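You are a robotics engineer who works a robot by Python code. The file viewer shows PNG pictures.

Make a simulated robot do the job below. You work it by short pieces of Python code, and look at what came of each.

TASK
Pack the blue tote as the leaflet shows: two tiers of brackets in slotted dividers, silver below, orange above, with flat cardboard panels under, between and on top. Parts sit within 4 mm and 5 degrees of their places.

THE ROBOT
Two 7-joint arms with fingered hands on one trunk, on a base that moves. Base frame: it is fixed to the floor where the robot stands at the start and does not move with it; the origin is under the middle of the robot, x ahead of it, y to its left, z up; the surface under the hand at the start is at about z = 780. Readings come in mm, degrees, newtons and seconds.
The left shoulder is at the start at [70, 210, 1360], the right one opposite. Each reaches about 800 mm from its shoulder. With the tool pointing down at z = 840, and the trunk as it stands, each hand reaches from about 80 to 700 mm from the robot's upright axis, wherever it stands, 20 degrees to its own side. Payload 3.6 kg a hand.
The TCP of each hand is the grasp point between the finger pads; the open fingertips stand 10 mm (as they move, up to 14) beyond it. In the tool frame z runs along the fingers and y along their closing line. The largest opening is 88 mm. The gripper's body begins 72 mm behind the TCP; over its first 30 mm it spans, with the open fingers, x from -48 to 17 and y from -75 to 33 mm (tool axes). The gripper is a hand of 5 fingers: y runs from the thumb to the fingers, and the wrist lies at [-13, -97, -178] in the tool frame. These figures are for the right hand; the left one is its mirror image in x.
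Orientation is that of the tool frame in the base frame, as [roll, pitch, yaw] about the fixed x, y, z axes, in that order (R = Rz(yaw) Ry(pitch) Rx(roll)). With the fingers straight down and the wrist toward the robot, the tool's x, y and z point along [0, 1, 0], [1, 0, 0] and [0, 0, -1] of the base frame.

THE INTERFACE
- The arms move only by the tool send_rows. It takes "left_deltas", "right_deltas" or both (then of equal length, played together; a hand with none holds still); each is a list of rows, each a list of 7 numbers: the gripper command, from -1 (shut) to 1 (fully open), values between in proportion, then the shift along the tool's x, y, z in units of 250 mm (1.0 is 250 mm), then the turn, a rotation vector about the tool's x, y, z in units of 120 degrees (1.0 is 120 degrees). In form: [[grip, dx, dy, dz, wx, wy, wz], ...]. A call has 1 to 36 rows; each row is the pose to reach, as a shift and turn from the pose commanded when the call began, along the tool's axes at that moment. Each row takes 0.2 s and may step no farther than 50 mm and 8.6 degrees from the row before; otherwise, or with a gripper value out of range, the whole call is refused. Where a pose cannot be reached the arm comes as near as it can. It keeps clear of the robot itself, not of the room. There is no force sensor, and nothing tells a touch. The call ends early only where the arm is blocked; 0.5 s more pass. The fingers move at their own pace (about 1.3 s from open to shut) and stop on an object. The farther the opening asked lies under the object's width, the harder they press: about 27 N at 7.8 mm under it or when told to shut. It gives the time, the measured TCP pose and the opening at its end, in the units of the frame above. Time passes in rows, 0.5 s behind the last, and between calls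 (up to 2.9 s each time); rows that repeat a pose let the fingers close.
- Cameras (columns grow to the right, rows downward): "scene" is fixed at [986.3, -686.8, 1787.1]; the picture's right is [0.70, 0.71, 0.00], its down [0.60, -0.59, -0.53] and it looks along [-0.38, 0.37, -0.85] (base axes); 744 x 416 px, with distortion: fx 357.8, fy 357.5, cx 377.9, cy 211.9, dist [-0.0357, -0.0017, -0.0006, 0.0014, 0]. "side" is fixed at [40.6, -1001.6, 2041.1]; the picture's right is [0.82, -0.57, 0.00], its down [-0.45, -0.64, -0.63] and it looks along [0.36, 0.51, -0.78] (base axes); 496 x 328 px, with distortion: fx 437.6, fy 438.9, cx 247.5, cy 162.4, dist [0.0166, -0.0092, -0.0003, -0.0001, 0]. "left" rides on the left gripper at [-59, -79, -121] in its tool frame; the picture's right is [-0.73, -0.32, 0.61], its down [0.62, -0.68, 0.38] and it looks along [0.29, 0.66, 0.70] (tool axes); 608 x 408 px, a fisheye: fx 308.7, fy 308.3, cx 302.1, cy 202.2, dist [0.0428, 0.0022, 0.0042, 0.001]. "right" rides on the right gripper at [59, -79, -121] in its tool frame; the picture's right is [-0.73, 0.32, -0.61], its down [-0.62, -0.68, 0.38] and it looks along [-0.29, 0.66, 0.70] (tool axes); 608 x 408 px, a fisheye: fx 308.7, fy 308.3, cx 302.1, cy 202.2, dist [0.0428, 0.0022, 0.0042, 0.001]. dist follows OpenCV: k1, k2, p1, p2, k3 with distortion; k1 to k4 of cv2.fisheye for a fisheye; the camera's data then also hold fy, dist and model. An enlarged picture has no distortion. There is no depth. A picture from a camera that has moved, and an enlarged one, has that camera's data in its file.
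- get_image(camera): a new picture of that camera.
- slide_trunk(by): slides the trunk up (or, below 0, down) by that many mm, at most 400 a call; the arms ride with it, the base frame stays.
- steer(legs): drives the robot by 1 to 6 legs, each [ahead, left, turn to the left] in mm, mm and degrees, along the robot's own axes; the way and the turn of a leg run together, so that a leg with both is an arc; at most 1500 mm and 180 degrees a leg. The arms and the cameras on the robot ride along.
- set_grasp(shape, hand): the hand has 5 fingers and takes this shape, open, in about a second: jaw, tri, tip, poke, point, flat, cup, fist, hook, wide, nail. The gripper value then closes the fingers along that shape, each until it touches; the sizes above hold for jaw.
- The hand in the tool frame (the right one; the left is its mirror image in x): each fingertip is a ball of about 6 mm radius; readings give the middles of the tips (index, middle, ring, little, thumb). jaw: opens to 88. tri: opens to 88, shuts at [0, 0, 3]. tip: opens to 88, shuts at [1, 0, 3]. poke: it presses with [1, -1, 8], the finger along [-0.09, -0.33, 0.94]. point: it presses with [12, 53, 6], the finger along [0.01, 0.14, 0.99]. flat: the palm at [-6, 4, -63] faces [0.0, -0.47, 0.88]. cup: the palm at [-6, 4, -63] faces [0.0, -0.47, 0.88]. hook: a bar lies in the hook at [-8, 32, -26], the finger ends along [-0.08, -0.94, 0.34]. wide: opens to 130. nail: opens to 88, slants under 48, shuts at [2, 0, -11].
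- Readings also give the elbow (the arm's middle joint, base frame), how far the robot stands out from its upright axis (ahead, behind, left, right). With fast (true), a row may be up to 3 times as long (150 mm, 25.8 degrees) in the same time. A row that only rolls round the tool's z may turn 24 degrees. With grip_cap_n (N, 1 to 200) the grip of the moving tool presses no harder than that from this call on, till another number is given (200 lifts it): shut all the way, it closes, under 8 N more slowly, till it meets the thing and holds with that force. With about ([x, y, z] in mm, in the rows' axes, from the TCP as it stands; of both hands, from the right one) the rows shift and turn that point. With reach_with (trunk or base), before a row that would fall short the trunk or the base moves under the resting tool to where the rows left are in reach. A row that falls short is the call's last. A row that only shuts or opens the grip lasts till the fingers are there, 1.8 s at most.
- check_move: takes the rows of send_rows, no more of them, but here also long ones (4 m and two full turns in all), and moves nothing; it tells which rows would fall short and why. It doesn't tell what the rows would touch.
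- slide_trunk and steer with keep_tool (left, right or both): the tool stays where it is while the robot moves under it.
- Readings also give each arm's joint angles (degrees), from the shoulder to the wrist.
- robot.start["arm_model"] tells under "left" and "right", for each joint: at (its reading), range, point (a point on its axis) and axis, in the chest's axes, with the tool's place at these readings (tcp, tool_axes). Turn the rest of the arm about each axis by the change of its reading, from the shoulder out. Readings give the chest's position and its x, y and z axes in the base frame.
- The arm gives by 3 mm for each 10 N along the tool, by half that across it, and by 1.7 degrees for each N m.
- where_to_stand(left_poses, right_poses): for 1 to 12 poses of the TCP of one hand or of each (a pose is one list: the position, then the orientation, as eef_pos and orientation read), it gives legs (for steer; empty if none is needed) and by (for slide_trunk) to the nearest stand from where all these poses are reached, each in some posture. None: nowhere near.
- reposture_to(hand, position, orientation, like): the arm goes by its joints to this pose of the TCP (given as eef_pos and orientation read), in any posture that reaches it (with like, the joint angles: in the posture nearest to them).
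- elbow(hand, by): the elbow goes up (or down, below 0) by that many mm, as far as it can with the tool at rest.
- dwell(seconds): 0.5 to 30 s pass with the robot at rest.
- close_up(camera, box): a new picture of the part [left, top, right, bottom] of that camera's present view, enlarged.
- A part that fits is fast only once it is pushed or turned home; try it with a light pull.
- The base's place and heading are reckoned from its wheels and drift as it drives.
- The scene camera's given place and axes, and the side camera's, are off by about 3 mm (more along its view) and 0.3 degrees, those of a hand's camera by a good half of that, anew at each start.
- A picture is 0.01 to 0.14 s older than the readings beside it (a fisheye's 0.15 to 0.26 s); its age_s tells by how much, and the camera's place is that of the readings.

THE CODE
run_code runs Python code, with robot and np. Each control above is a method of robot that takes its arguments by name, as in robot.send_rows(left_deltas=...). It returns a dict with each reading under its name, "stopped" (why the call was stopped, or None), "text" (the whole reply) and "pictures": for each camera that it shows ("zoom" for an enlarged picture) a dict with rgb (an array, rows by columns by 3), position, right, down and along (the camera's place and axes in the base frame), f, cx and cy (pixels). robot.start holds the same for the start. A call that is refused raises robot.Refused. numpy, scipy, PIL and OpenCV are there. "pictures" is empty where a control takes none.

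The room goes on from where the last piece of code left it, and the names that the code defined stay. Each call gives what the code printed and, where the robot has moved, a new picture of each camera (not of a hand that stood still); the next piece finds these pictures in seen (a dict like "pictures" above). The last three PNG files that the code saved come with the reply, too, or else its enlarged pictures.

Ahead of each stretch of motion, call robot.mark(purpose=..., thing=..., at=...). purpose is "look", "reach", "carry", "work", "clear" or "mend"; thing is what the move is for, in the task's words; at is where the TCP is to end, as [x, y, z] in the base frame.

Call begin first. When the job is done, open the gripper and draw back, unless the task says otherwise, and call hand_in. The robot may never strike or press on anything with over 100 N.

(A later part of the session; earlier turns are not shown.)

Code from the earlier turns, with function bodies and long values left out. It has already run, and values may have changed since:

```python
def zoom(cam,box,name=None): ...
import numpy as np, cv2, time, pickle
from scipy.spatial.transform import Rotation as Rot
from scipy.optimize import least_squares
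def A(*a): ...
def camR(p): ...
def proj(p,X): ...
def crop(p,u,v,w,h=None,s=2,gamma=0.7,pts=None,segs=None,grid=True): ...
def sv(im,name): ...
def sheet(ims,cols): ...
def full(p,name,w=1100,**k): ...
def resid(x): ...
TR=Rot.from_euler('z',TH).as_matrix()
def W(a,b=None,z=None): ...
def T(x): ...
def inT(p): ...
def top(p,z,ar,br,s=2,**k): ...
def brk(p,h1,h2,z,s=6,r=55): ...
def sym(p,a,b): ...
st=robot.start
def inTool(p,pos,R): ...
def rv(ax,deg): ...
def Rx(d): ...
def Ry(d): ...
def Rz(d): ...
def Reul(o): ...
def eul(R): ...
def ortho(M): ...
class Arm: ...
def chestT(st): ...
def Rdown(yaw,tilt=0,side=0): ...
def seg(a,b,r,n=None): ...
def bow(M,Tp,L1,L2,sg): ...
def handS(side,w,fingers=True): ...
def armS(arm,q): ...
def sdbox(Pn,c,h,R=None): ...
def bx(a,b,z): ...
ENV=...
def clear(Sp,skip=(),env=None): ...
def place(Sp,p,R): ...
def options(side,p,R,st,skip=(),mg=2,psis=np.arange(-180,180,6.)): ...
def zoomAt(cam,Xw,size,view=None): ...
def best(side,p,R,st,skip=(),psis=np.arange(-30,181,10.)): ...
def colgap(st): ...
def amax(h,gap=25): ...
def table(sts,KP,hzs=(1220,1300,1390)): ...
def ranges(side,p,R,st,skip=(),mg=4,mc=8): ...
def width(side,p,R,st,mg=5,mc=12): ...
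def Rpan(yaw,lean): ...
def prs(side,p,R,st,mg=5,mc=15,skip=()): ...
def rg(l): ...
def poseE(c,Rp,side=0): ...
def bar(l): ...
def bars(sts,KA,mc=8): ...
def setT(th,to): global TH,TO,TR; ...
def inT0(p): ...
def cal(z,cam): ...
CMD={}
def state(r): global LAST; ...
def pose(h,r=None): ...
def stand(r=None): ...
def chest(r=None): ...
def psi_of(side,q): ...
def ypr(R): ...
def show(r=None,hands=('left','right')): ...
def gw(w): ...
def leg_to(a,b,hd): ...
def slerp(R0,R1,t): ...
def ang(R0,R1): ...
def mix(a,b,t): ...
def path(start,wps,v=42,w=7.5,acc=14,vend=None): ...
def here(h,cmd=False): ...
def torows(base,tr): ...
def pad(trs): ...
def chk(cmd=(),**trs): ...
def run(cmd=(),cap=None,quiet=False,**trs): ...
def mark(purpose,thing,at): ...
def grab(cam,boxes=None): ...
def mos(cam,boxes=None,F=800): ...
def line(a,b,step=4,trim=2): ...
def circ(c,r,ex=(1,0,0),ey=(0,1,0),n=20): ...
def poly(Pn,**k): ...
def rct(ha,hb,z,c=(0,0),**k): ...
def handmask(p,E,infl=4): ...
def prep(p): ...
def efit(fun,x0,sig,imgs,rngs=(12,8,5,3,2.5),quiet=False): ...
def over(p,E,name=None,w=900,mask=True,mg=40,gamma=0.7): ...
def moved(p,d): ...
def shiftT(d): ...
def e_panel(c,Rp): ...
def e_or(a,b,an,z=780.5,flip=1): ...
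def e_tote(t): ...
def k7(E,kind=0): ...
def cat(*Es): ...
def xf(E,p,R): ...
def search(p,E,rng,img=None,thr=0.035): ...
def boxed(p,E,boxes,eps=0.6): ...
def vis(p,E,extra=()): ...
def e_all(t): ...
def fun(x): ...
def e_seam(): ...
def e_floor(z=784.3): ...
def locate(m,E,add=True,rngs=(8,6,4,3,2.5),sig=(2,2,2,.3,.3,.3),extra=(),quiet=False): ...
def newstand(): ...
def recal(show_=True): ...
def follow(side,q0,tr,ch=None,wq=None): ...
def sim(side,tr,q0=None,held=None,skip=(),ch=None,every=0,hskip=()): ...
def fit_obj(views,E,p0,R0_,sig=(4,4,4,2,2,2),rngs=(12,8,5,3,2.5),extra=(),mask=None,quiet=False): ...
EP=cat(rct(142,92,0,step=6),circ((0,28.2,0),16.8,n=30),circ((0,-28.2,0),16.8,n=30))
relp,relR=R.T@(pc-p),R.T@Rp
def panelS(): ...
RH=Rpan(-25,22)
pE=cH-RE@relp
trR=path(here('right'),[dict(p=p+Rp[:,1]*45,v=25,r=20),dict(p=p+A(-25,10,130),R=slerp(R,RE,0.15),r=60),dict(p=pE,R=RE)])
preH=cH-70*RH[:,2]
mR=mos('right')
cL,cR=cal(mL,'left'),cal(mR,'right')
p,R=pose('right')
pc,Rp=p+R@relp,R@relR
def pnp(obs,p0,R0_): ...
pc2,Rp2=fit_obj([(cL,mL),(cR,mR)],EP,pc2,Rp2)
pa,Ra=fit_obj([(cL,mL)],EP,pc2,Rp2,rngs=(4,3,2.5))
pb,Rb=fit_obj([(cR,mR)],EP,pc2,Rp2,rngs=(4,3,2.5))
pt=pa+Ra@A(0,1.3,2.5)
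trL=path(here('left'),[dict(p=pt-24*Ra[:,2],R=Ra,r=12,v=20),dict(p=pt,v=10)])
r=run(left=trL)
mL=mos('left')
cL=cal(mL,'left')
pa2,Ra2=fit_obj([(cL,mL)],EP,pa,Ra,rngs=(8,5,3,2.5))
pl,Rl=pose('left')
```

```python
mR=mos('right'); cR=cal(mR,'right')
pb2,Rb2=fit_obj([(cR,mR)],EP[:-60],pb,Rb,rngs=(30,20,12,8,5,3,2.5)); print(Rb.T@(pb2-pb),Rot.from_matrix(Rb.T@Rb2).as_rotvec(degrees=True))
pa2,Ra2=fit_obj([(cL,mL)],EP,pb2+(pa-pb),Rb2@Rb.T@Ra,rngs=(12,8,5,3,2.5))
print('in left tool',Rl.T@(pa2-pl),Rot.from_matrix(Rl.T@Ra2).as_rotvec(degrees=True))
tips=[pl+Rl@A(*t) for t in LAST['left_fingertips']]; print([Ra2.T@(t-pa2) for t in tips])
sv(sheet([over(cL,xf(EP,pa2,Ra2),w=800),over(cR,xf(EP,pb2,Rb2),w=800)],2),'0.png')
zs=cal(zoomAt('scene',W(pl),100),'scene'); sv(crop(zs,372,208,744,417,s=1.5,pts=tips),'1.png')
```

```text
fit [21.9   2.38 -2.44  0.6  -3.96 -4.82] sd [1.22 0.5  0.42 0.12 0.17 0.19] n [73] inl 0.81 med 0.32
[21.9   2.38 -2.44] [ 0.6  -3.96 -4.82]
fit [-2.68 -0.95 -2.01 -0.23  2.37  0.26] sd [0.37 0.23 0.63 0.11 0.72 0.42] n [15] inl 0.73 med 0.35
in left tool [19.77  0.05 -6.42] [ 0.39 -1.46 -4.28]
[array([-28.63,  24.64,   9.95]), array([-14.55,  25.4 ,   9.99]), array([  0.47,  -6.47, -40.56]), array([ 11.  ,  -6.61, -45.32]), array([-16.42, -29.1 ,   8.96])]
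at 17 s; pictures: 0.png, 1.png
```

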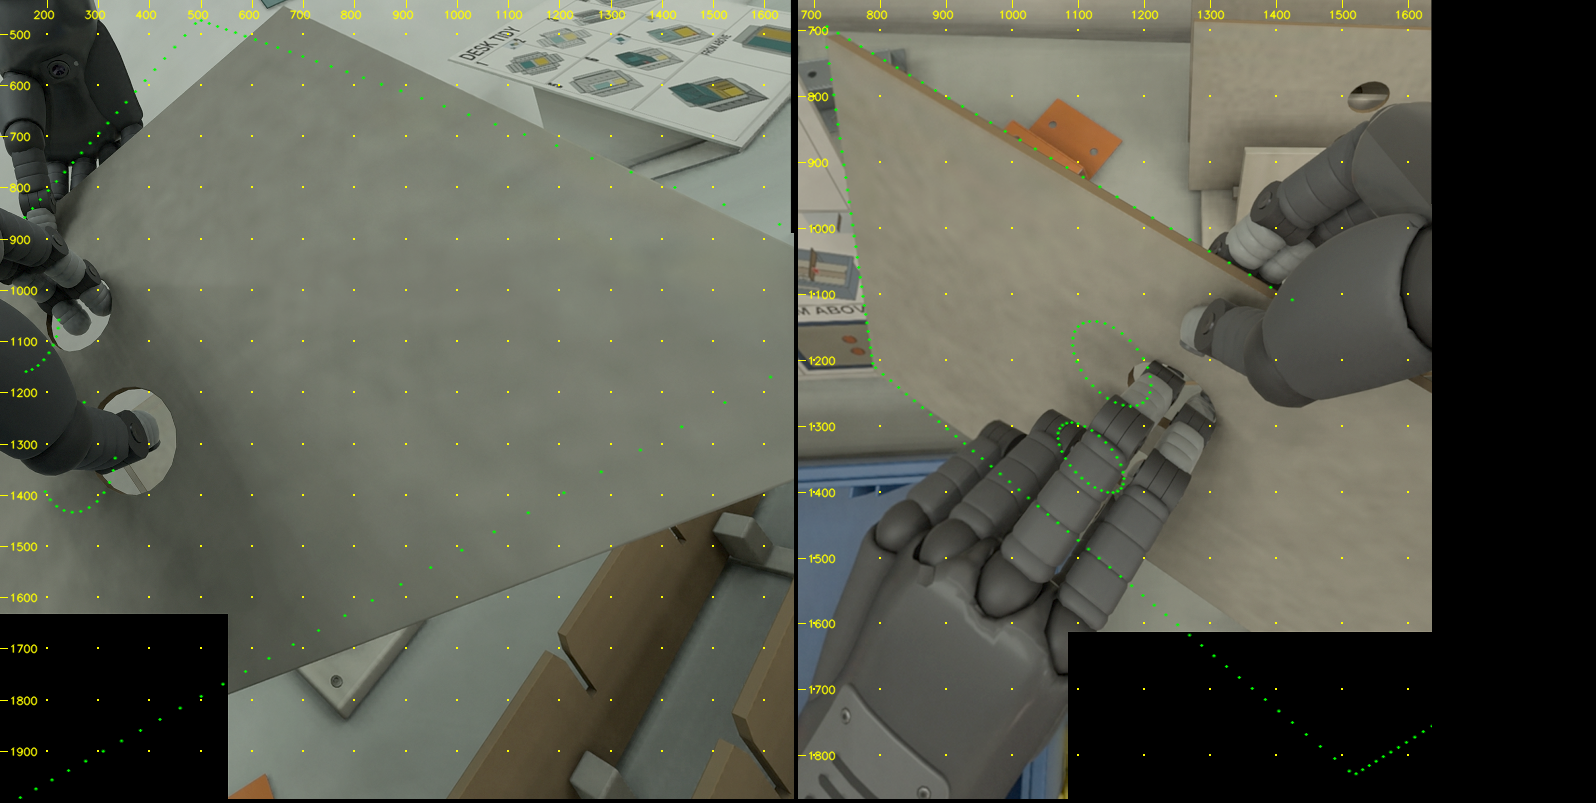

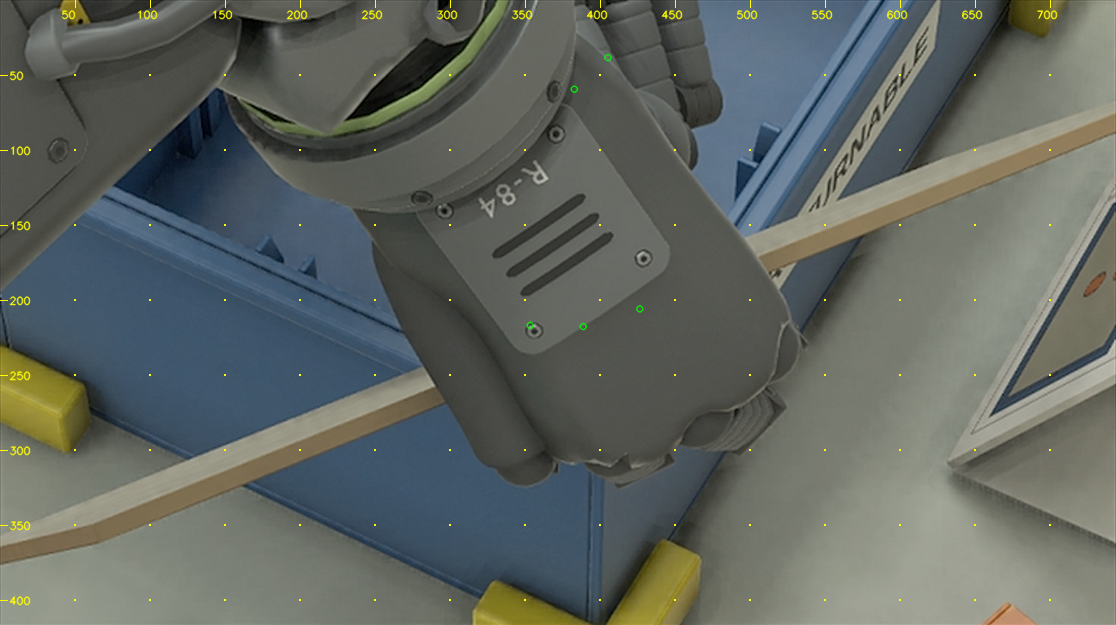

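```python
pc2,Rp2=pnp([(cL,(0,28.2,0),(262,1050)),(cL,(0,-28.2,0),(368,1292)),(cL,(-142,92,0),(665,448)),(cR,(0,28.2,0),(1245,1262)),(cR,(142,92,0),(728,712)),(cR,(142,-92,0),(793,1215))],pa,Ra)
pc2,Rp2=fit_obj([(cL,mL),(cR,mR)],EP,pc2,Rp2); pa2,Ra2=fit_obj([(cL,mL)],EP,pc2,Rp2,rngs=(6,4,3,2.5))
print('in left tool',Rl.T@(pa2-pl),Rot.from_matrix(Rl.T@Ra2).as_rotvec(degrees=True))
print([Ra2.T@(t-pa2) for t in tips])
sv(sheet([over(cL,xf(EP,pa2,Ra2),w=800),over(cR,xf(EP,pc2,Rp2),w=800)],2),'0.png')
```

```text
pnp [ 0. -5. -5.  3.  1.  1.  2. -1. -0.  2.  3.  1.]
fit [-0.28  1.02 -1.63  0.26  0.25 -0.14] sd [0.07 0.04 0.04 0.04 0.04 0.03] n [103, 113] inl 0.61 med 0.72
fit [ 0.07 -0.11  0.25 -0.13 -0.14 -0.06] sd [0.08 0.04 0.19 0.05 0.12 0.03] n [103] inl 0.83 med 0.29
in left tool [ 1.29 -1.85  2.15] [-2.57  3.12  1.18]
[array([-7.97, 28.66,  1.69]), array([ 6.08, 28.04,  2.83]), array([ 22.09,  -2.59, -48.17]), array([ 32.9 ,  -3.52, -52.13]), array([ -0.78, -25.9 ,  -1.44])]
at 17 s; pictures: 0.png
```

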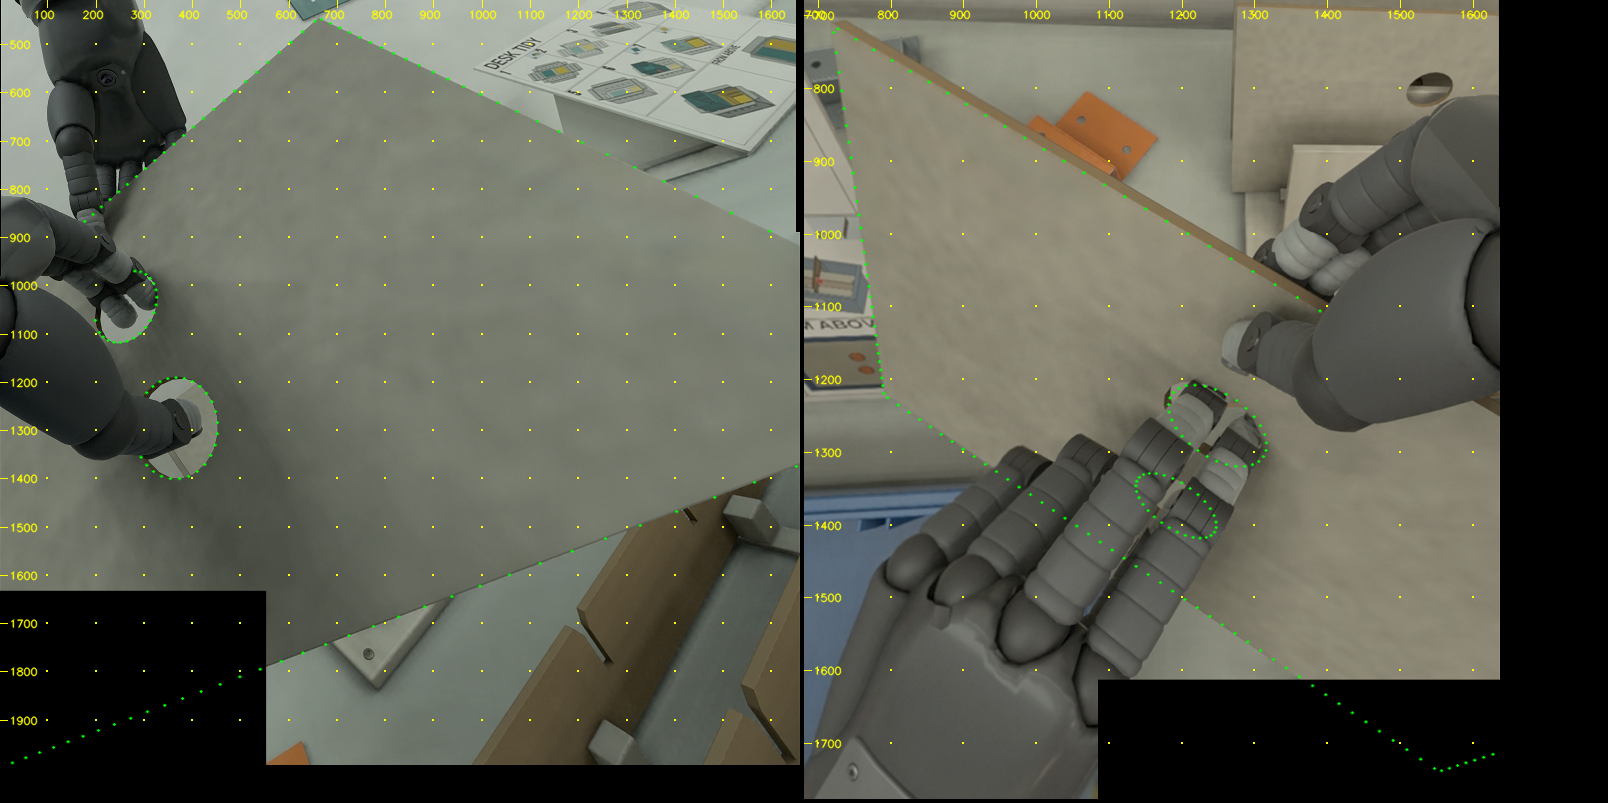

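```python
pt=pa2+Ra2@A(0,1.0,3.5); Rt=Ra2
trL=path(here('left'),[dict(p=pt,R=Rt,g=gw(37),v=5)]); trL+=[(pt,Rt,-1)]
r=run(left=trL); print(r['left_fingertips'])
def inhand(h,E,p0,R0_,rngs=(10,6,4,3,2.5),name='0.png',sig=(4,4,4,2,2,2),extra=(),w=800):
    m=mos(h); c=cal(m,h); p,R=fit_obj([(c,m)],E,p0,R0_,rngs=rngs,sig=sig,extra=extra); ph,Rh=pose(h)
    print('T',p.round(1),ypr(R).round(1),'in tool',(Rh.T@(p-ph)).round(1),Rot.from_matrix(Rh.T@R).as_rotvec(degrees=True).round(1))
    if name: over(c,xf(E,p,R),name,w=w)
    return p,R,m
pa3,Ra3,mL=inhand('left',EP,pa2,Ra2)
pl,Rl=pose('left'); print([Ra3.T@(pl+Rl@A(*t)-pa3) for t in r['left_fingertips']])
```

```text
t 20.8 stopped None stand [-343.4 -234.    15.2 1396. ]
  left [ 134.  -223.5 1045.9] [-27.9  56.1  -5.6] w 7.0 q [  55.   20. -112.   93.  -70.  -51.  134.] psi 88
   err [ 1.2  0.1 -3.6] [ 0.05 -0.36 -0.06]
[[-7.1, 5.4, 1.7], [9.4, -3.2, -2.9], [21.0, -6.2, -50.7], [30.2, -6.3, -55.7], [-1.1, 2.7, -3.2]]
fit [-0.42 -0.46  0.5  -0.21 -0.33 -0.07] sd [0.17 0.07 0.3  0.21 0.19 0.11] n [29] inl 0.72 med 0.42
T [ 129.9 -222.1 1049.9] [-27.4  56.   -6.4] in tool [-1.3  1.  -5.8] [ 0.1 -0.4 -0.3]
[array([-5.79,  4.4 ,  7.49]), array([10.72, -4.12,  2.79]), array([ 22.  ,  -7.11, -45.09]), array([ 31.16,  -7.17, -50.15]), array([0.19, 1.73, 2.55])]
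at 21 s; pictures: scene, left, side, 0.png
```

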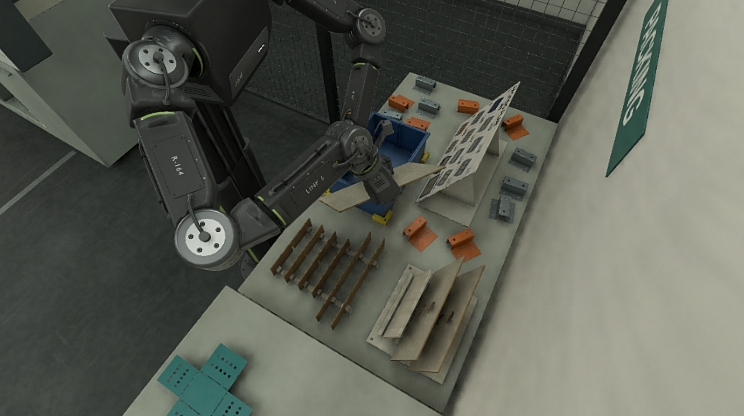

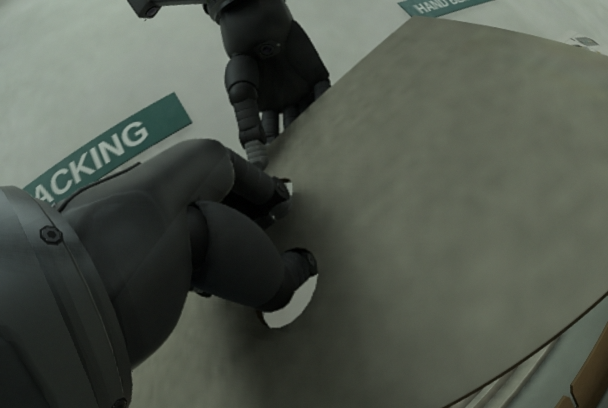

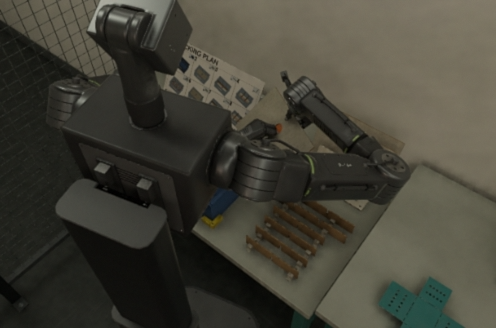

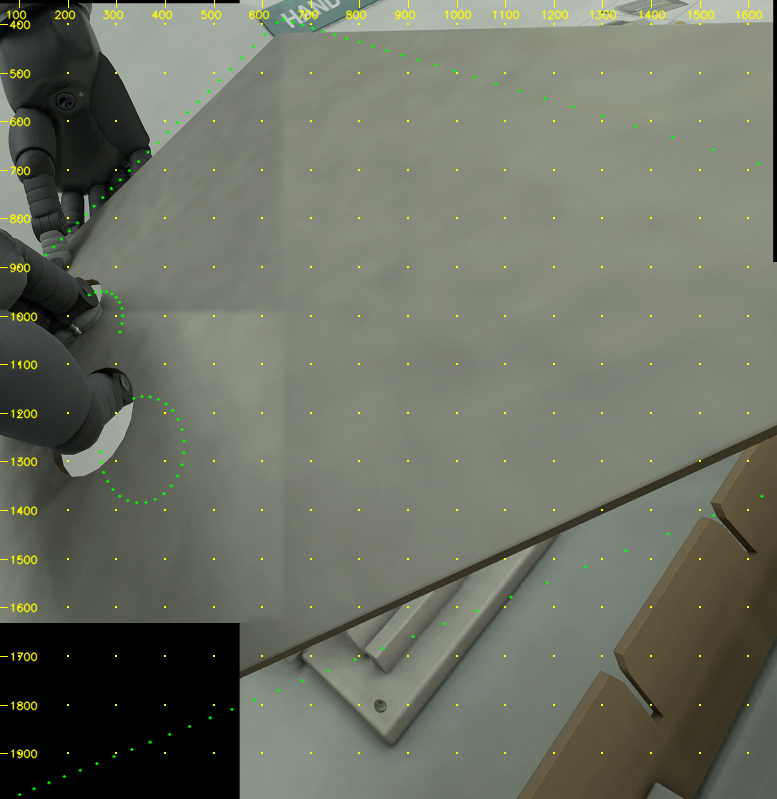

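```python
mR=mos('right'); cR=cal(mR,'right'); cL=cal(mL,'left'); zs=cal(zoom('scene',[310,125,460,225]),'scene')
full(mR,'0.png',900); sv(crop(zs,372,208,744,417,s=1.5),'1.png')
```

```text
at 21 s; pictures: 0.png, 1.png
```

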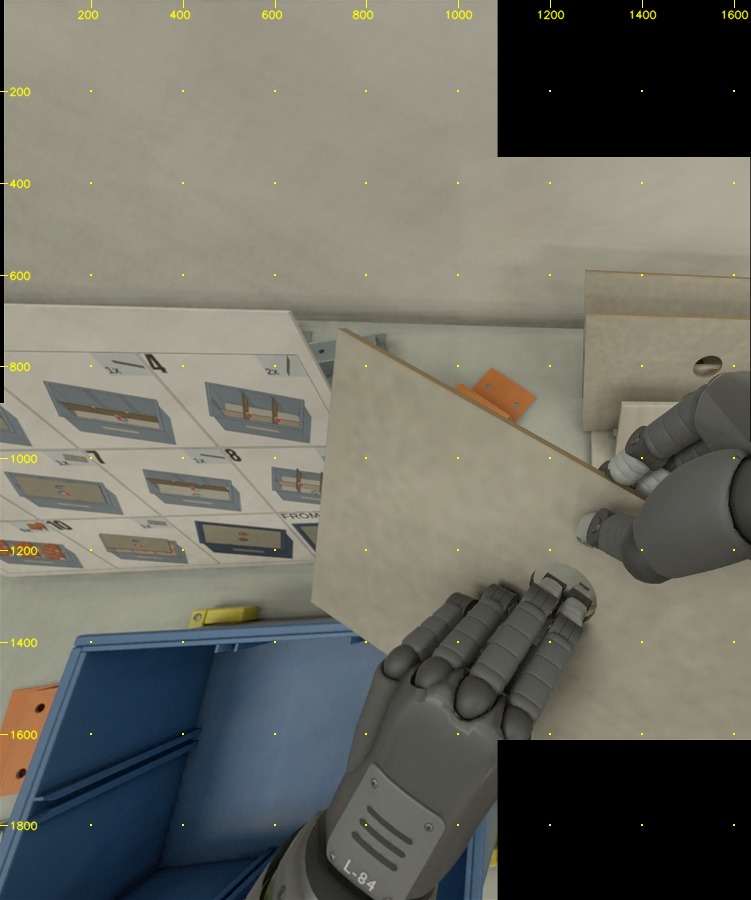

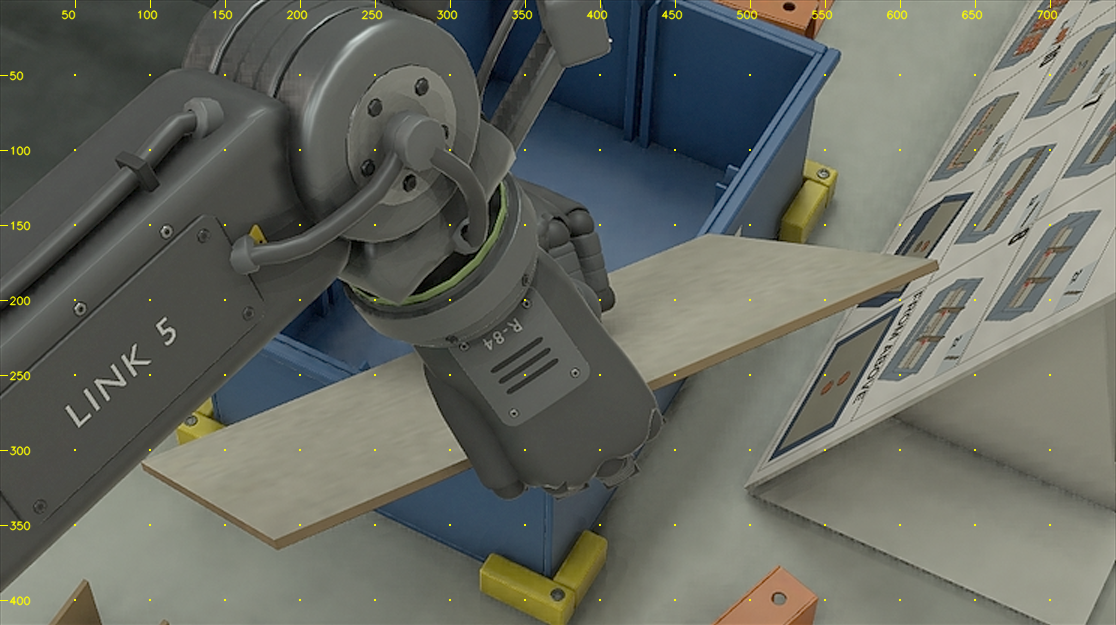

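```python
pc2,Rp2=pnp([(cL,(-142,92,0),(628,418)),(cR,(0,28.2,0),(1228,1295)),(cR,(142,92,0),(741,720)),(cR,(142,-92,0),(680,1310)),(zs,(142,92,0),(623,173)),(zs,(-142,92,0),(183,361)),(zs,(-142,-92,0),(94,309)),(zs,(142,-92,0),(472,156))],pa,Ra)
pc2,Rp2=fit_obj([(cL,mL),(cR,mR),(zs,zs)],EP,pc2,Rp2); pa2,Ra2=fit_obj([(cL,mL)],EP,pc2,Rp2,rngs=(6,4,3,2.5),sig=(1,1,1,.5,.5,.5))
pl,Rl=pose('left'); print(pc2,ypr(Rp2),'in left tool',Rl.T@(pa2-pl),Rot.from_matrix(Rl.T@Ra2).as_rotvec(degrees=True))
print([Ra2.T@(pl+Rl@A(*t)-pa2) for t in LAST['left_fingertips']])
z2=cal(zoom('left',[220,160,340,340]),'left')
sv(sheet([over(cL,xf(EP,pa2,Ra2),w=700),crop(z2,304,304,608,608,s=1.1,gamma=0.45,pts=[pl+Rl@A(*t) for t in LAST['left_fingertips']])],2),'0.png')
```

```text
pnp [ 1.  1. -1.  1. -1. -2.  1.  2.  1.  2. -1. -2. -1.  0. -0.  3.]
fit [ 0.43  0.43 -0.48 -0.11  0.21  0.15] sd [0.07 0.03 0.04 0.03 0.02 0.02] n [69, 109, 180] inl 0.63 med 0.61
fit [-1.02  0.17  0.31 -0.41  0.29 -0.05] sd [0.11 0.04 0.13 0.04 0.08 0.04] n [74] inl 0.85 med 0.17
[ 120.28 -213.77 1062.95] [-28.23  42.15  -5.06] in left tool [ -1.16   4.98 -23.13] [13.48  0.56 -1.1 ]
[array([-6.24,  6.08, 24.  ]), array([10.47, -3.02, 21.66]), array([ 22.69, -16.85, -24.04]), array([ 31.94, -17.92, -28.81]), array([-0.13,  2.43, 19.91])]
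at 21 s; pictures: 0.png
```

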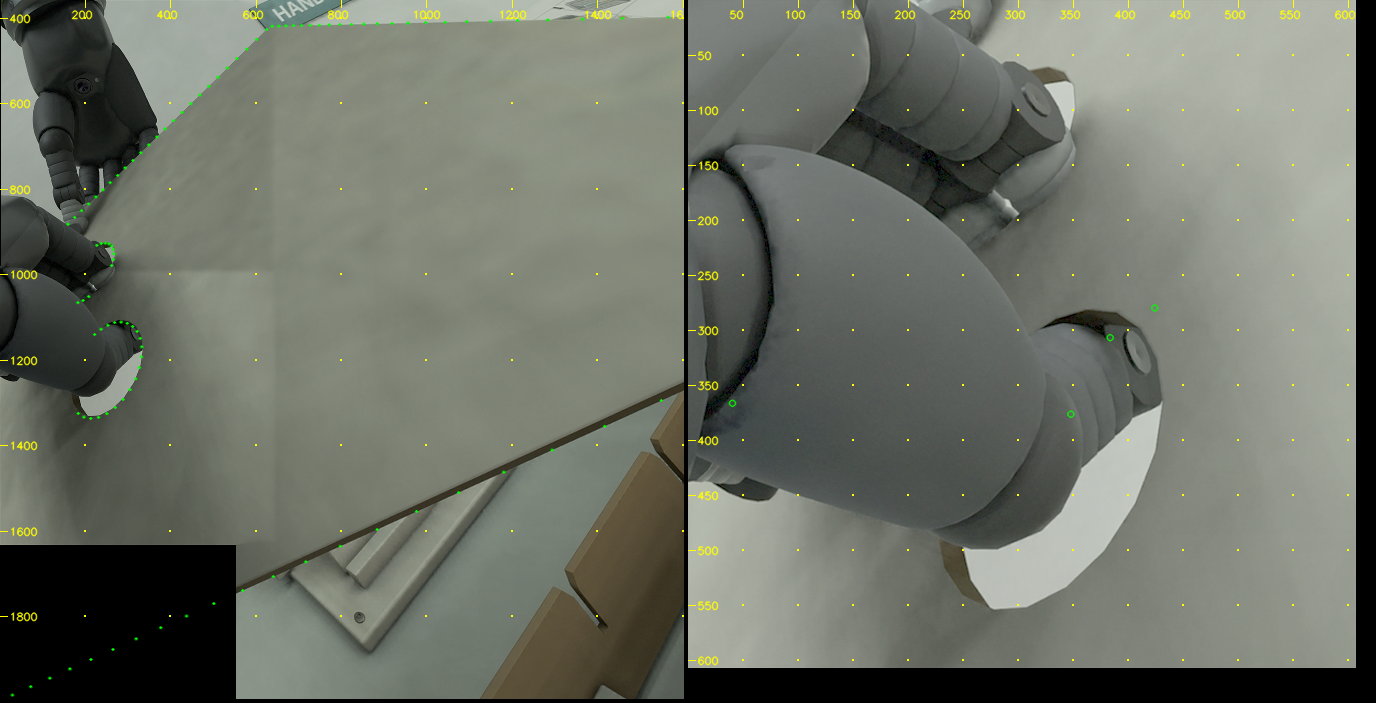

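```python
p,R=pose('right'); u=Rp2[:,1]
pt=p+u*55+A(0,-15,5)
trR=[(p,R,gw(36))]+path((p,R,gw(36)),[dict(p=pt,v=25)])
sim('right',trR); chk(right=trR)
mark('clear','first cardboard panel, handed to the left hand',pt)
r=run(right=trR); show(); print(r['left_fingertips'])
mL=mos('left'); mR=mos('right'); cL,cR=cal(mL,'left'),cal(mR,'right'); zs=cal(zoom('scene',[310,125,460,225]),'scene')
sv(sheet([over(cL,xf(EP,pa2,Ra2),w=700),over(cR,xf(EP,pa2,Ra2),w=700)],2),'0.png'); over(zs,xf(EP,pa2,Ra2),'1.png');
```

```text
right 5 rows arm (310.0, 'wall')@4 self (205.6, 'chest')@0 hand (222.5, 'toteF')@0 held - short 0.0 psi [73, 74, 74, 74, 74] end [ 58.  55. -62. 114.  56. -79. 107.]
check(5 rows): every row is in reach
t 24.4 stopped None stand [-343.4 -234.    15.2 1394. ]
  right [ 206.3 -275.8 1152. ] [-24.9 -22.2  25.1] w 35.7 q [ 70.  58. -76. 115.  59. -73. 112.] psi 83
   err [ 1.7 -0.8 -2.2] [-0.13 -0.36 -0.06]
t 24.4 stopped None stand [-343.4 -234.    15.2 1394. ]
  left [ 133.6 -223.4 1046.3] [-28.1  56.   -5.4] w 0.0 q [  55.   21. -112.   94.  -70.  -50.  133.] psi 87
  right [ 206.3 -275.8 1152. ] [-24.9 -22.2  25.1] w 35.7 q [ 70.  58. -76. 115.  59. -73. 112.] psi 83
[[-5.9, -1.0, 0.8], [8.4, -7.9, -3.2], [21.5, -4.0, -54.7], [30.9, -5.1, -59.6], [0.8, 3.6, -1.5]]
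at 24 s; pictures: scene, right, left, side, 0.png, 1.png
```

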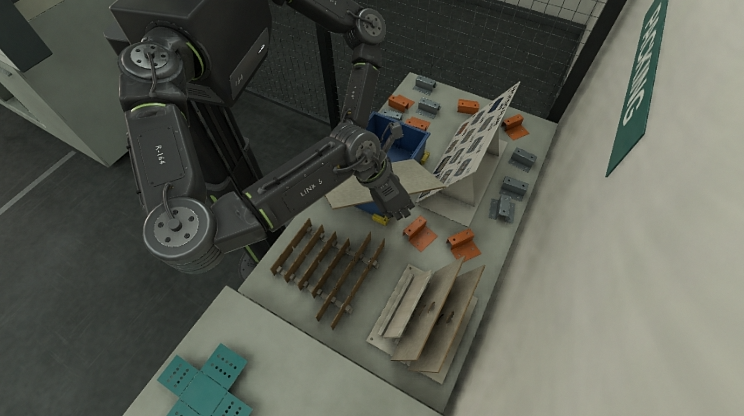

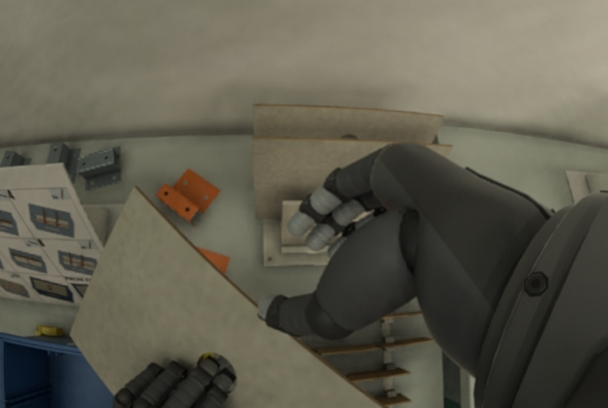

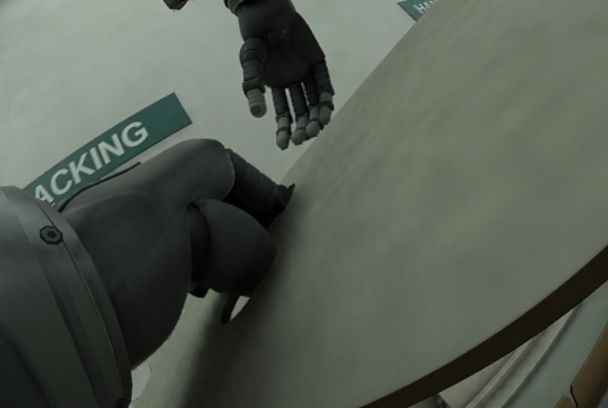

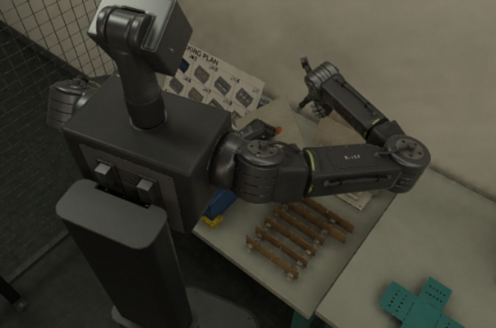

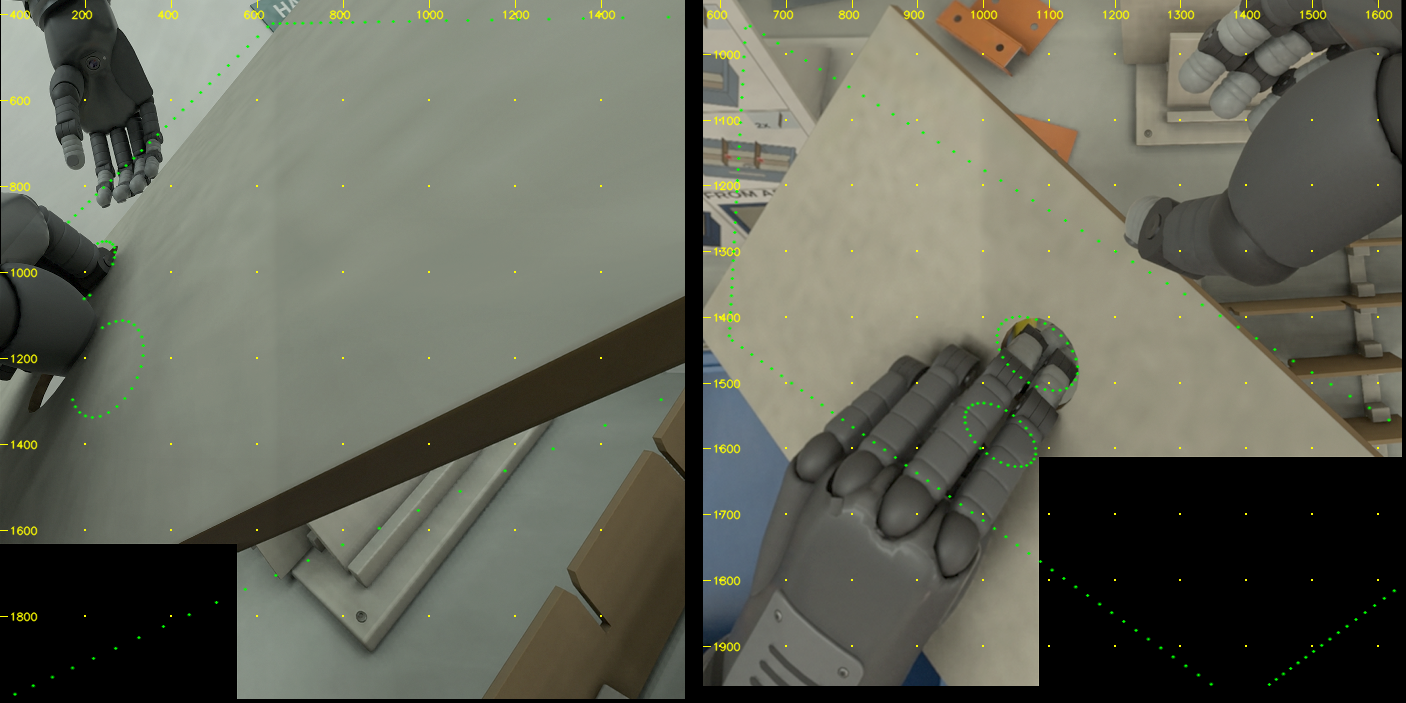

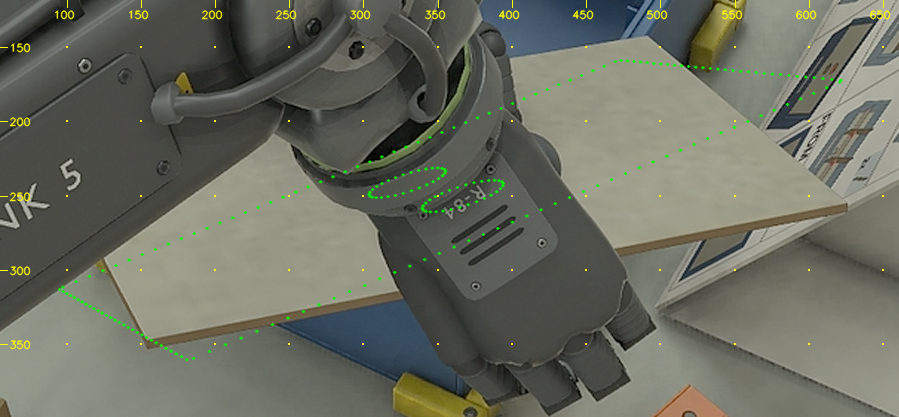

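```python
pc2,Rp2=pnp([(cR,(0,28.2,0),(1085,1470)),(cR,(142,92,0),(860,927)),(zs,(142,92,0),(624,206)),(zs,(-142,92,0),(155,346)),(zs,(142,-92,0),(490,143))],pa2,Ra2)
pc2,Rp2=fit_obj([(cR,mR),(zs,zs)],EP,pc2,Rp2)
pl,Rl=pose('left'); print(pc2,ypr(Rp2),'in left tool',Rl.T@(pc2-pl),Rot.from_matrix(Rl.T@Rp2).as_rotvec(degrees=True))
print([Rp2.T@(pl+Rl@A(*t)-pc2) for t in LAST['left_fingertips']])
sv(sheet([over(cR,xf(EP,pc2,Rp2),w=700),over(zs,xf(EP,pc2,Rp2),w=700)],2),'0.png')
```

```text
pnp [  3.   6. -18.  -6.  -1.  40.  -7.   4.   0.   2.]
fit [ 2.09  0.44 -0.89  1.89 -1.65 -0.57] sd [0.08 0.11 0.11 0.05 0.05 0.04] n [104, 151] inl 0.67 med 0.40
[ 114.73 -208.84 1064.78] [-38.11  26.24  -9.27] in left tool [  1.09   2.19 -30.09] [ 30.42 -10.48   3.8 ]
[array([-1.03, 13.38, 28.86]), array([12.13,  3.88, 26.76]), array([ 15.25, -19.81, -20.87]), array([ 23.52, -24.23, -25.92]), array([ 5.18, 15.46, 23.53])]
at 24 s; pictures: 0.png
```

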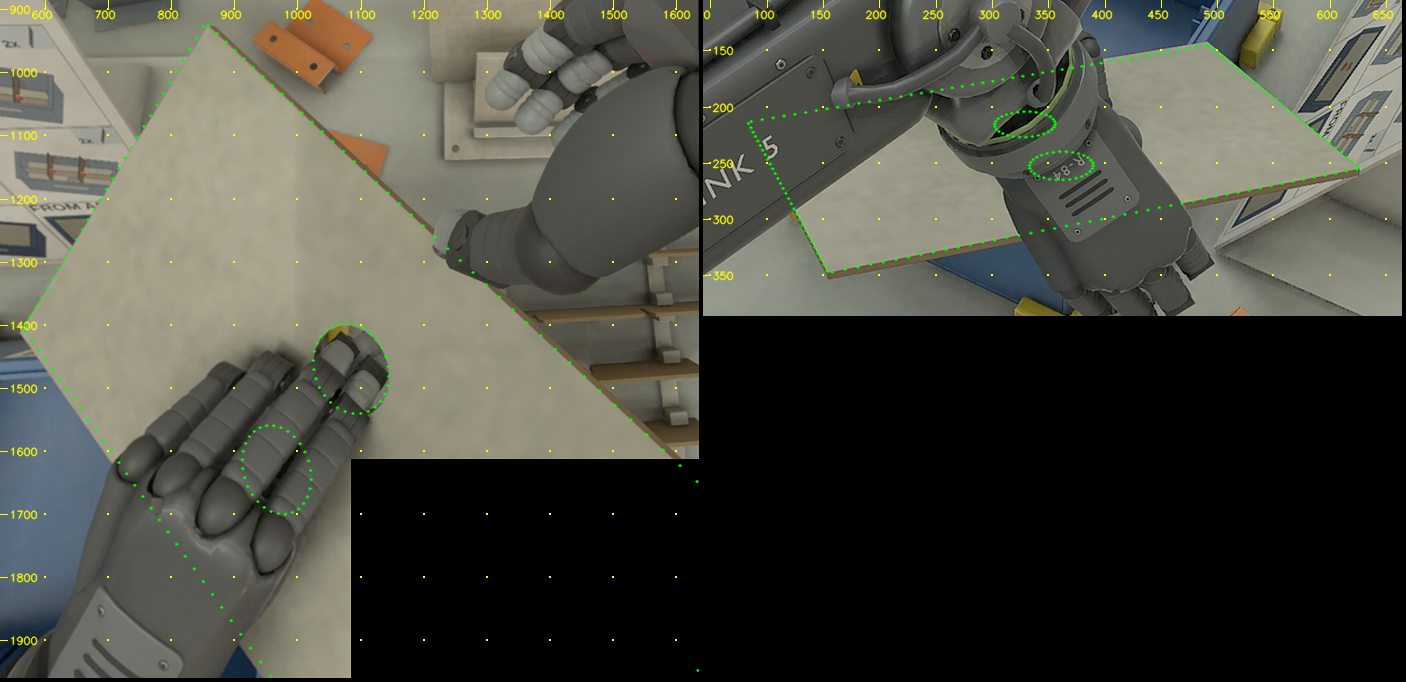

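```python
relp,relR=Rl.T@(pc2-pl),Rl.T@Rp2; heldH=place(panelS(),relp,relR)
def toolfor(c,Rp,relp,relR): R=Rp@relR.T; return c-R@relp,R
Rp_=Rdown(-25); c_=A(0,0,905.2)
p1,R1=toolfor(c_+A(0,0,45),Rp_,relp,relR); print(p1,ypr(R1))
trL=path(here('left'),[dict(p=p1+A(30,-60,60),R=slerp(Rl,R1,0.8),r=60),dict(p=p1,R=R1)],v=35,w=6)
sim('left',trL,held=heldH); chk(left=trL)
mark('mend','first cardboard panel, onto the rim for a new pinch',p1-A(0,0,45))
r=run(left=trL); print(r['left_fingertips'])
pl,Rl=pose('left'); pc3,Rp3=pl+Rl@relp,Rl@relR
mR=mos('right'); cR=cal(mR,'right'); zs=cal(zoom('scene',[305,105,455,225]),'scene')
pc3,Rp3=fit_obj([(cR,mR),(zs,zs)],EP,pc3,Rp3); print(pc3,ypr(Rp3))
sv(sheet([over(cR,xf(EP,pc3,Rp3),w=700),over(zs,xf(EP,pc3,Rp3),w=700)],2),'0.png')
```

```text
[ 13.91  -1.39 923.44] [-23.96  30.6   10.45]
left 10 rows arm (70.4, 'toteN')@9 self (148.4, 'chest')@0 hand (62.6, 'rib3')@9 held (44.2, 'toteN')@9 short 0.0 psi [88, 89, 92, 94, 97, 101, 105, 110, 114, 115] end [  52.   48. -123.  104.  -60.  -53.  119.]
check(10 rows): every row is in reach
t 27.4 stopped None stand [-343.4 -234.    15.3 1395.2]
  left [ 11.3  -1.3 924. ] [-23.7  30.4  10.3] w 0.0 q [  52.   48. -123.  105.  -60.  -53.  118.] psi 116
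   err [-2.6  0.1  0.5] [-0.01  0.23  0.19]
[[-6.3, -0.9, 1.3], [8.4, -7.9, -3.2], [21.5, -4.0, -54.7], [30.9, -5.1, -59.6], [0.7, 3.3, -0.7]]
fit [-0.76 -0.77 -1.31  1.32  0.44  0.52] sd [0.24 0.34 0.51 0.13 0.19 0.11] n [95, 170] inl 0.71 med 0.57
[ -3.54  -0.29 952.09] [-25.32  -1.53   0.33]
at 27 s; pictures: scene, left, side, 0.png
```

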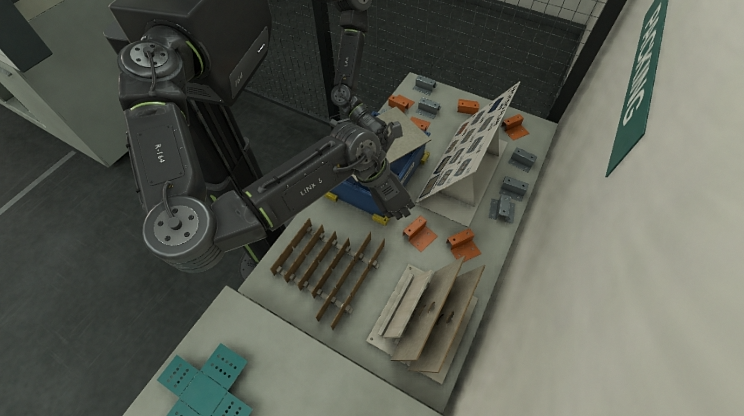

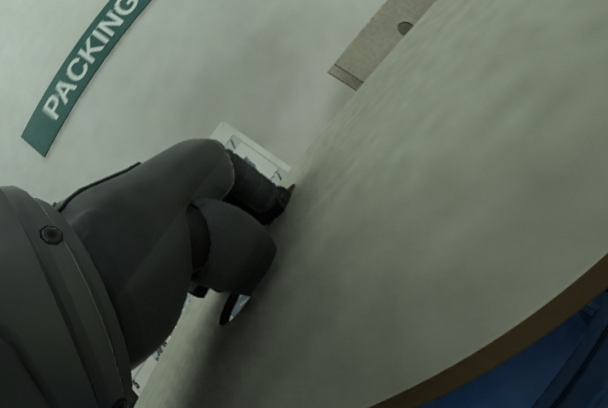

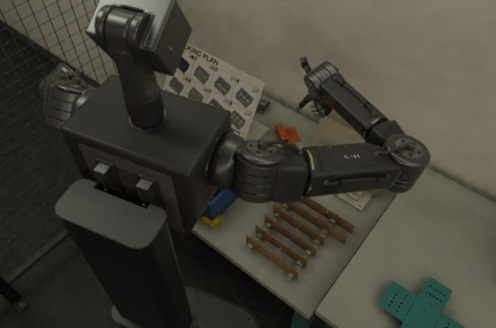

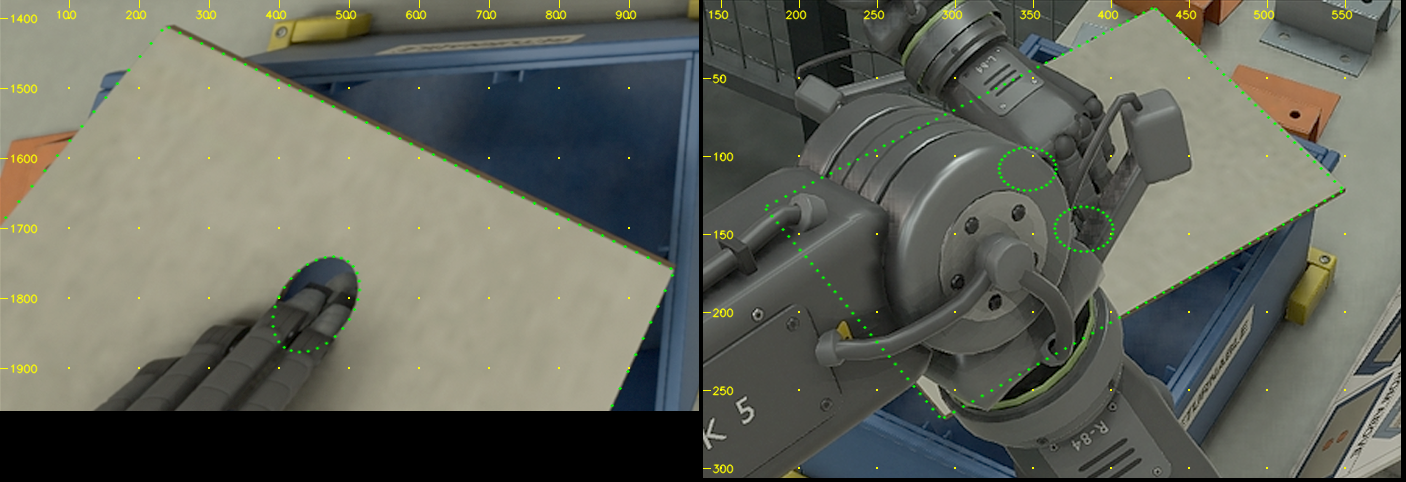

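```python
relp,relR=Rl.T@(pc3-pl),Rl.T@Rp3
c_=A(pc3[0],pc3[1],905.4); Rp_=Rdown(-25.3); p1,R1=toolfor(c_,Rp_,relp,relR)
trL=path(here('left'),[dict(p=p1+A(0,0,8),R=R1,r=4,v=25),dict(p=p1,v=6)])
rel1=A(0,-1.3,0.0)
for s in np.linspace(0,1,9):
    R=slerp(R1,Rp_,s); rp=relp+(rel1-relp)*s; trL.append((c_-R@rp,R,gw(8+28*s**0.8)))
sim('left',trL); chk(left=trL)
r=run(left=trL,cap=8); print(r['left_fingertips'])
mL=mos('left'); cL=cal(mL,'left'); mR=mos('right'); cR=cal(mR,'right')
pc3,Rp3=fit_obj([(cL,mL),(cR,mR)],EP,c_-A(0,0,0.2),Rp_,sig=(6,6,.5,.2,.2,3),rngs=(25,18,12,8,5,3,2.5)); print(pc3,ypr(Rp3))
pl,Rl=pose('left'); print([Rp3.T@(pl+Rl@A(*t)-pc3) for t in r['left_fingertips']])
sv(sheet([over(cL,xf(EP,pc3,Rp3),w=700),over(cR,xf(EP,pc3,Rp3),w=700)],2),'0.png')
```

```text
left 13 rows arm (28.9, 'toteN')@3 self (187.7, 'chest')@3 hand (14.6, 'rib3')@3 held - short 0.0 psi [116, 118, 118, 117, 116, 118, 123] end [  74.   40. -137.  107.  -10.  -32.   98.]
check(13 rows): every row is in reach
t 31.3 stopped None stand [-343.4 -234.    15.3 1397.4]
  left [ -0.2  -1.6 908.4] [-25.3   0.    0.1] w 35.2 q [  68.   45. -128.  108.   -4.  -32.   86.] psi 115
   err [ 2.2 -0.7  3. ] [ 0.09 -0.04 -0.04]
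[[-8.5, 23.4, 3.2], [7.4, 25.1, 2.9], [20.5, -6.4, -47.2], [31.6, -6.3, -51.9], [0.2, -26.0, 3.4]]
fit [-1.36  2.32 -1.11  0.5  -0.05  3.12] sd [0.05 0.03 0.07 0.04 0.04 0.02] n [97, 132] inl 0.79 med 0.34
[ -2.03  -2.51 906.31] [-28.42  -0.5   -0.07]
[array([-5.51, 25.01,  0.95]), array([10.46, 25.85,  0.59]), array([ 21.7 ,  -6.74, -49.26]), array([ 32.78,  -7.28, -53.99]), array([  0.53, -24.78,   1.56])]
at 31 s; pictures: scene, left, side, 0.png
```

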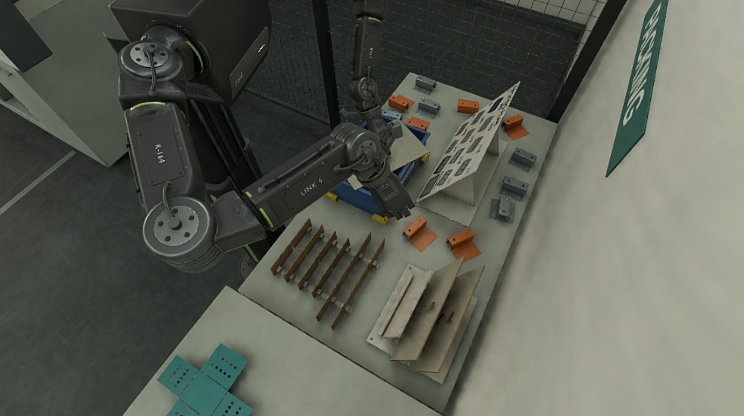

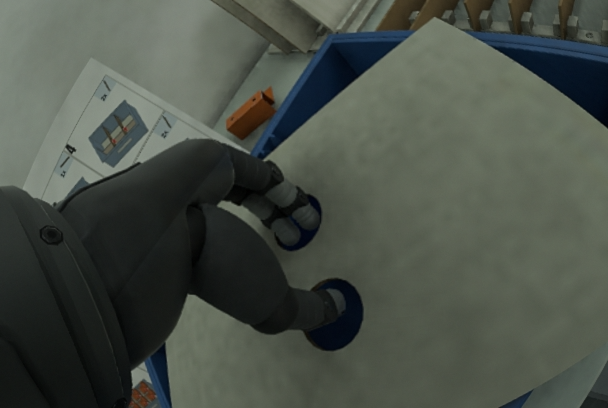

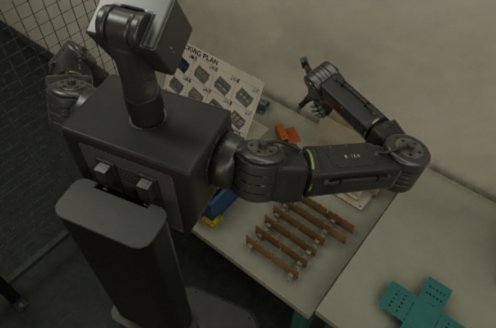

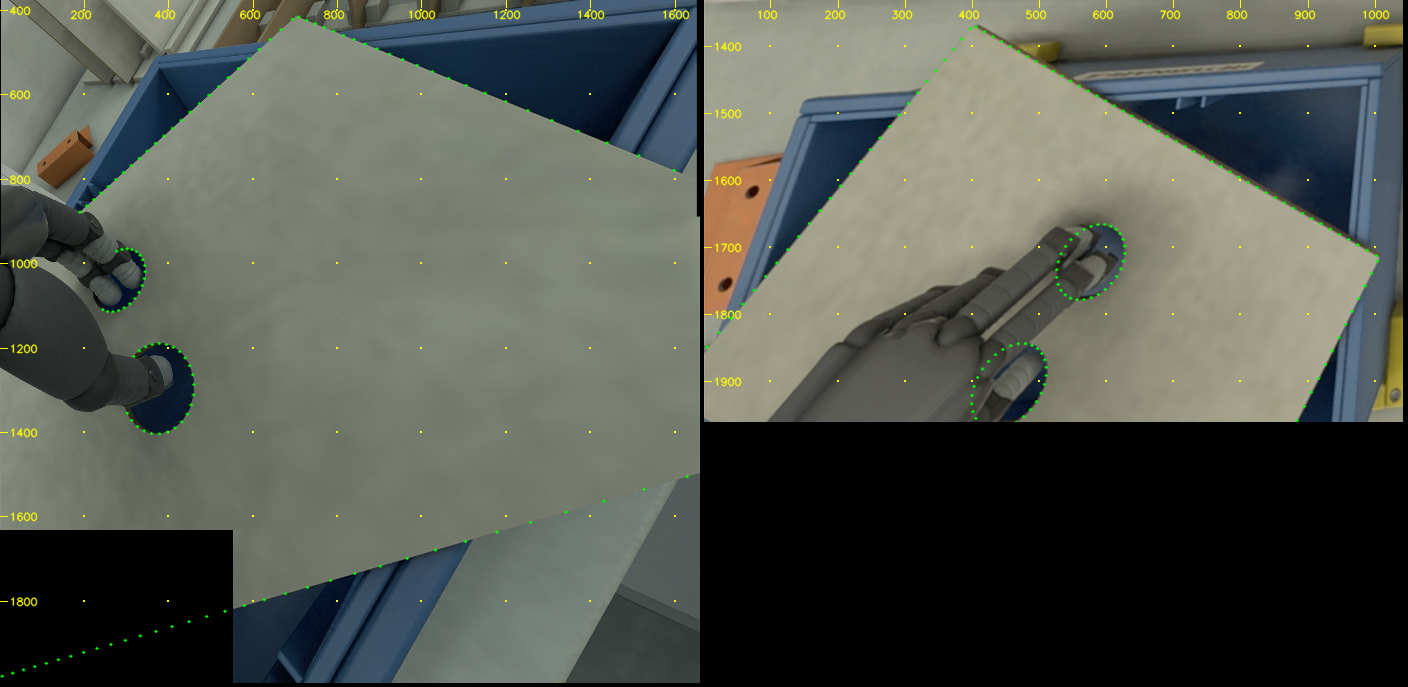

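```python
MOUNT={}
for h in ('left','right'):
    p=st['pictures'][h]; P0,R0t=A(*st[h+'_eef_pos']),Reul(st[h+'_orientation']); MOUNT[h]=(R0t.T@(p['position']-P0),R0t.T@ortho(camR(p))); print(MOUNT[h][0])
def campose(h,pic=None):
    p=pic or robot.get_image(camera=h)['pictures'][h]; R=ortho(camR(p))@MOUNT[h][1].T; return T(p['position']-R@MOUNT[h][0]),TR.T@R
r=robot.get_image(camera='left'); print(r['text']); 
for h in ('left','right'): p,R=campose(h); print(h,p,ypr(R),pose(h)[0],CMD[h][0])
print(campose('left',mL)[0],campose('left',seen['left'])[0])
```

```text
[ -59.7   -78.41 -117.86]
[  59.04  -79.31 -119.26]
taken
left [ -0.13  -1.62 909.67] [-25.47  -0.14   0.15] [ -0.17  -1.56 908.36] [ -2.37  -0.84 905.4 ]
right [ 206.25 -277.66 1151.81] [-24.86 -22.23  25.  ] [ 206.03 -273.96 1153.16] [ 204.6  -274.99 1154.17]
[ -0.13  -1.62 909.67] [ -0.13  -1.62 909.67]
at 31 s; pictures: none, as the robot has not moved
```

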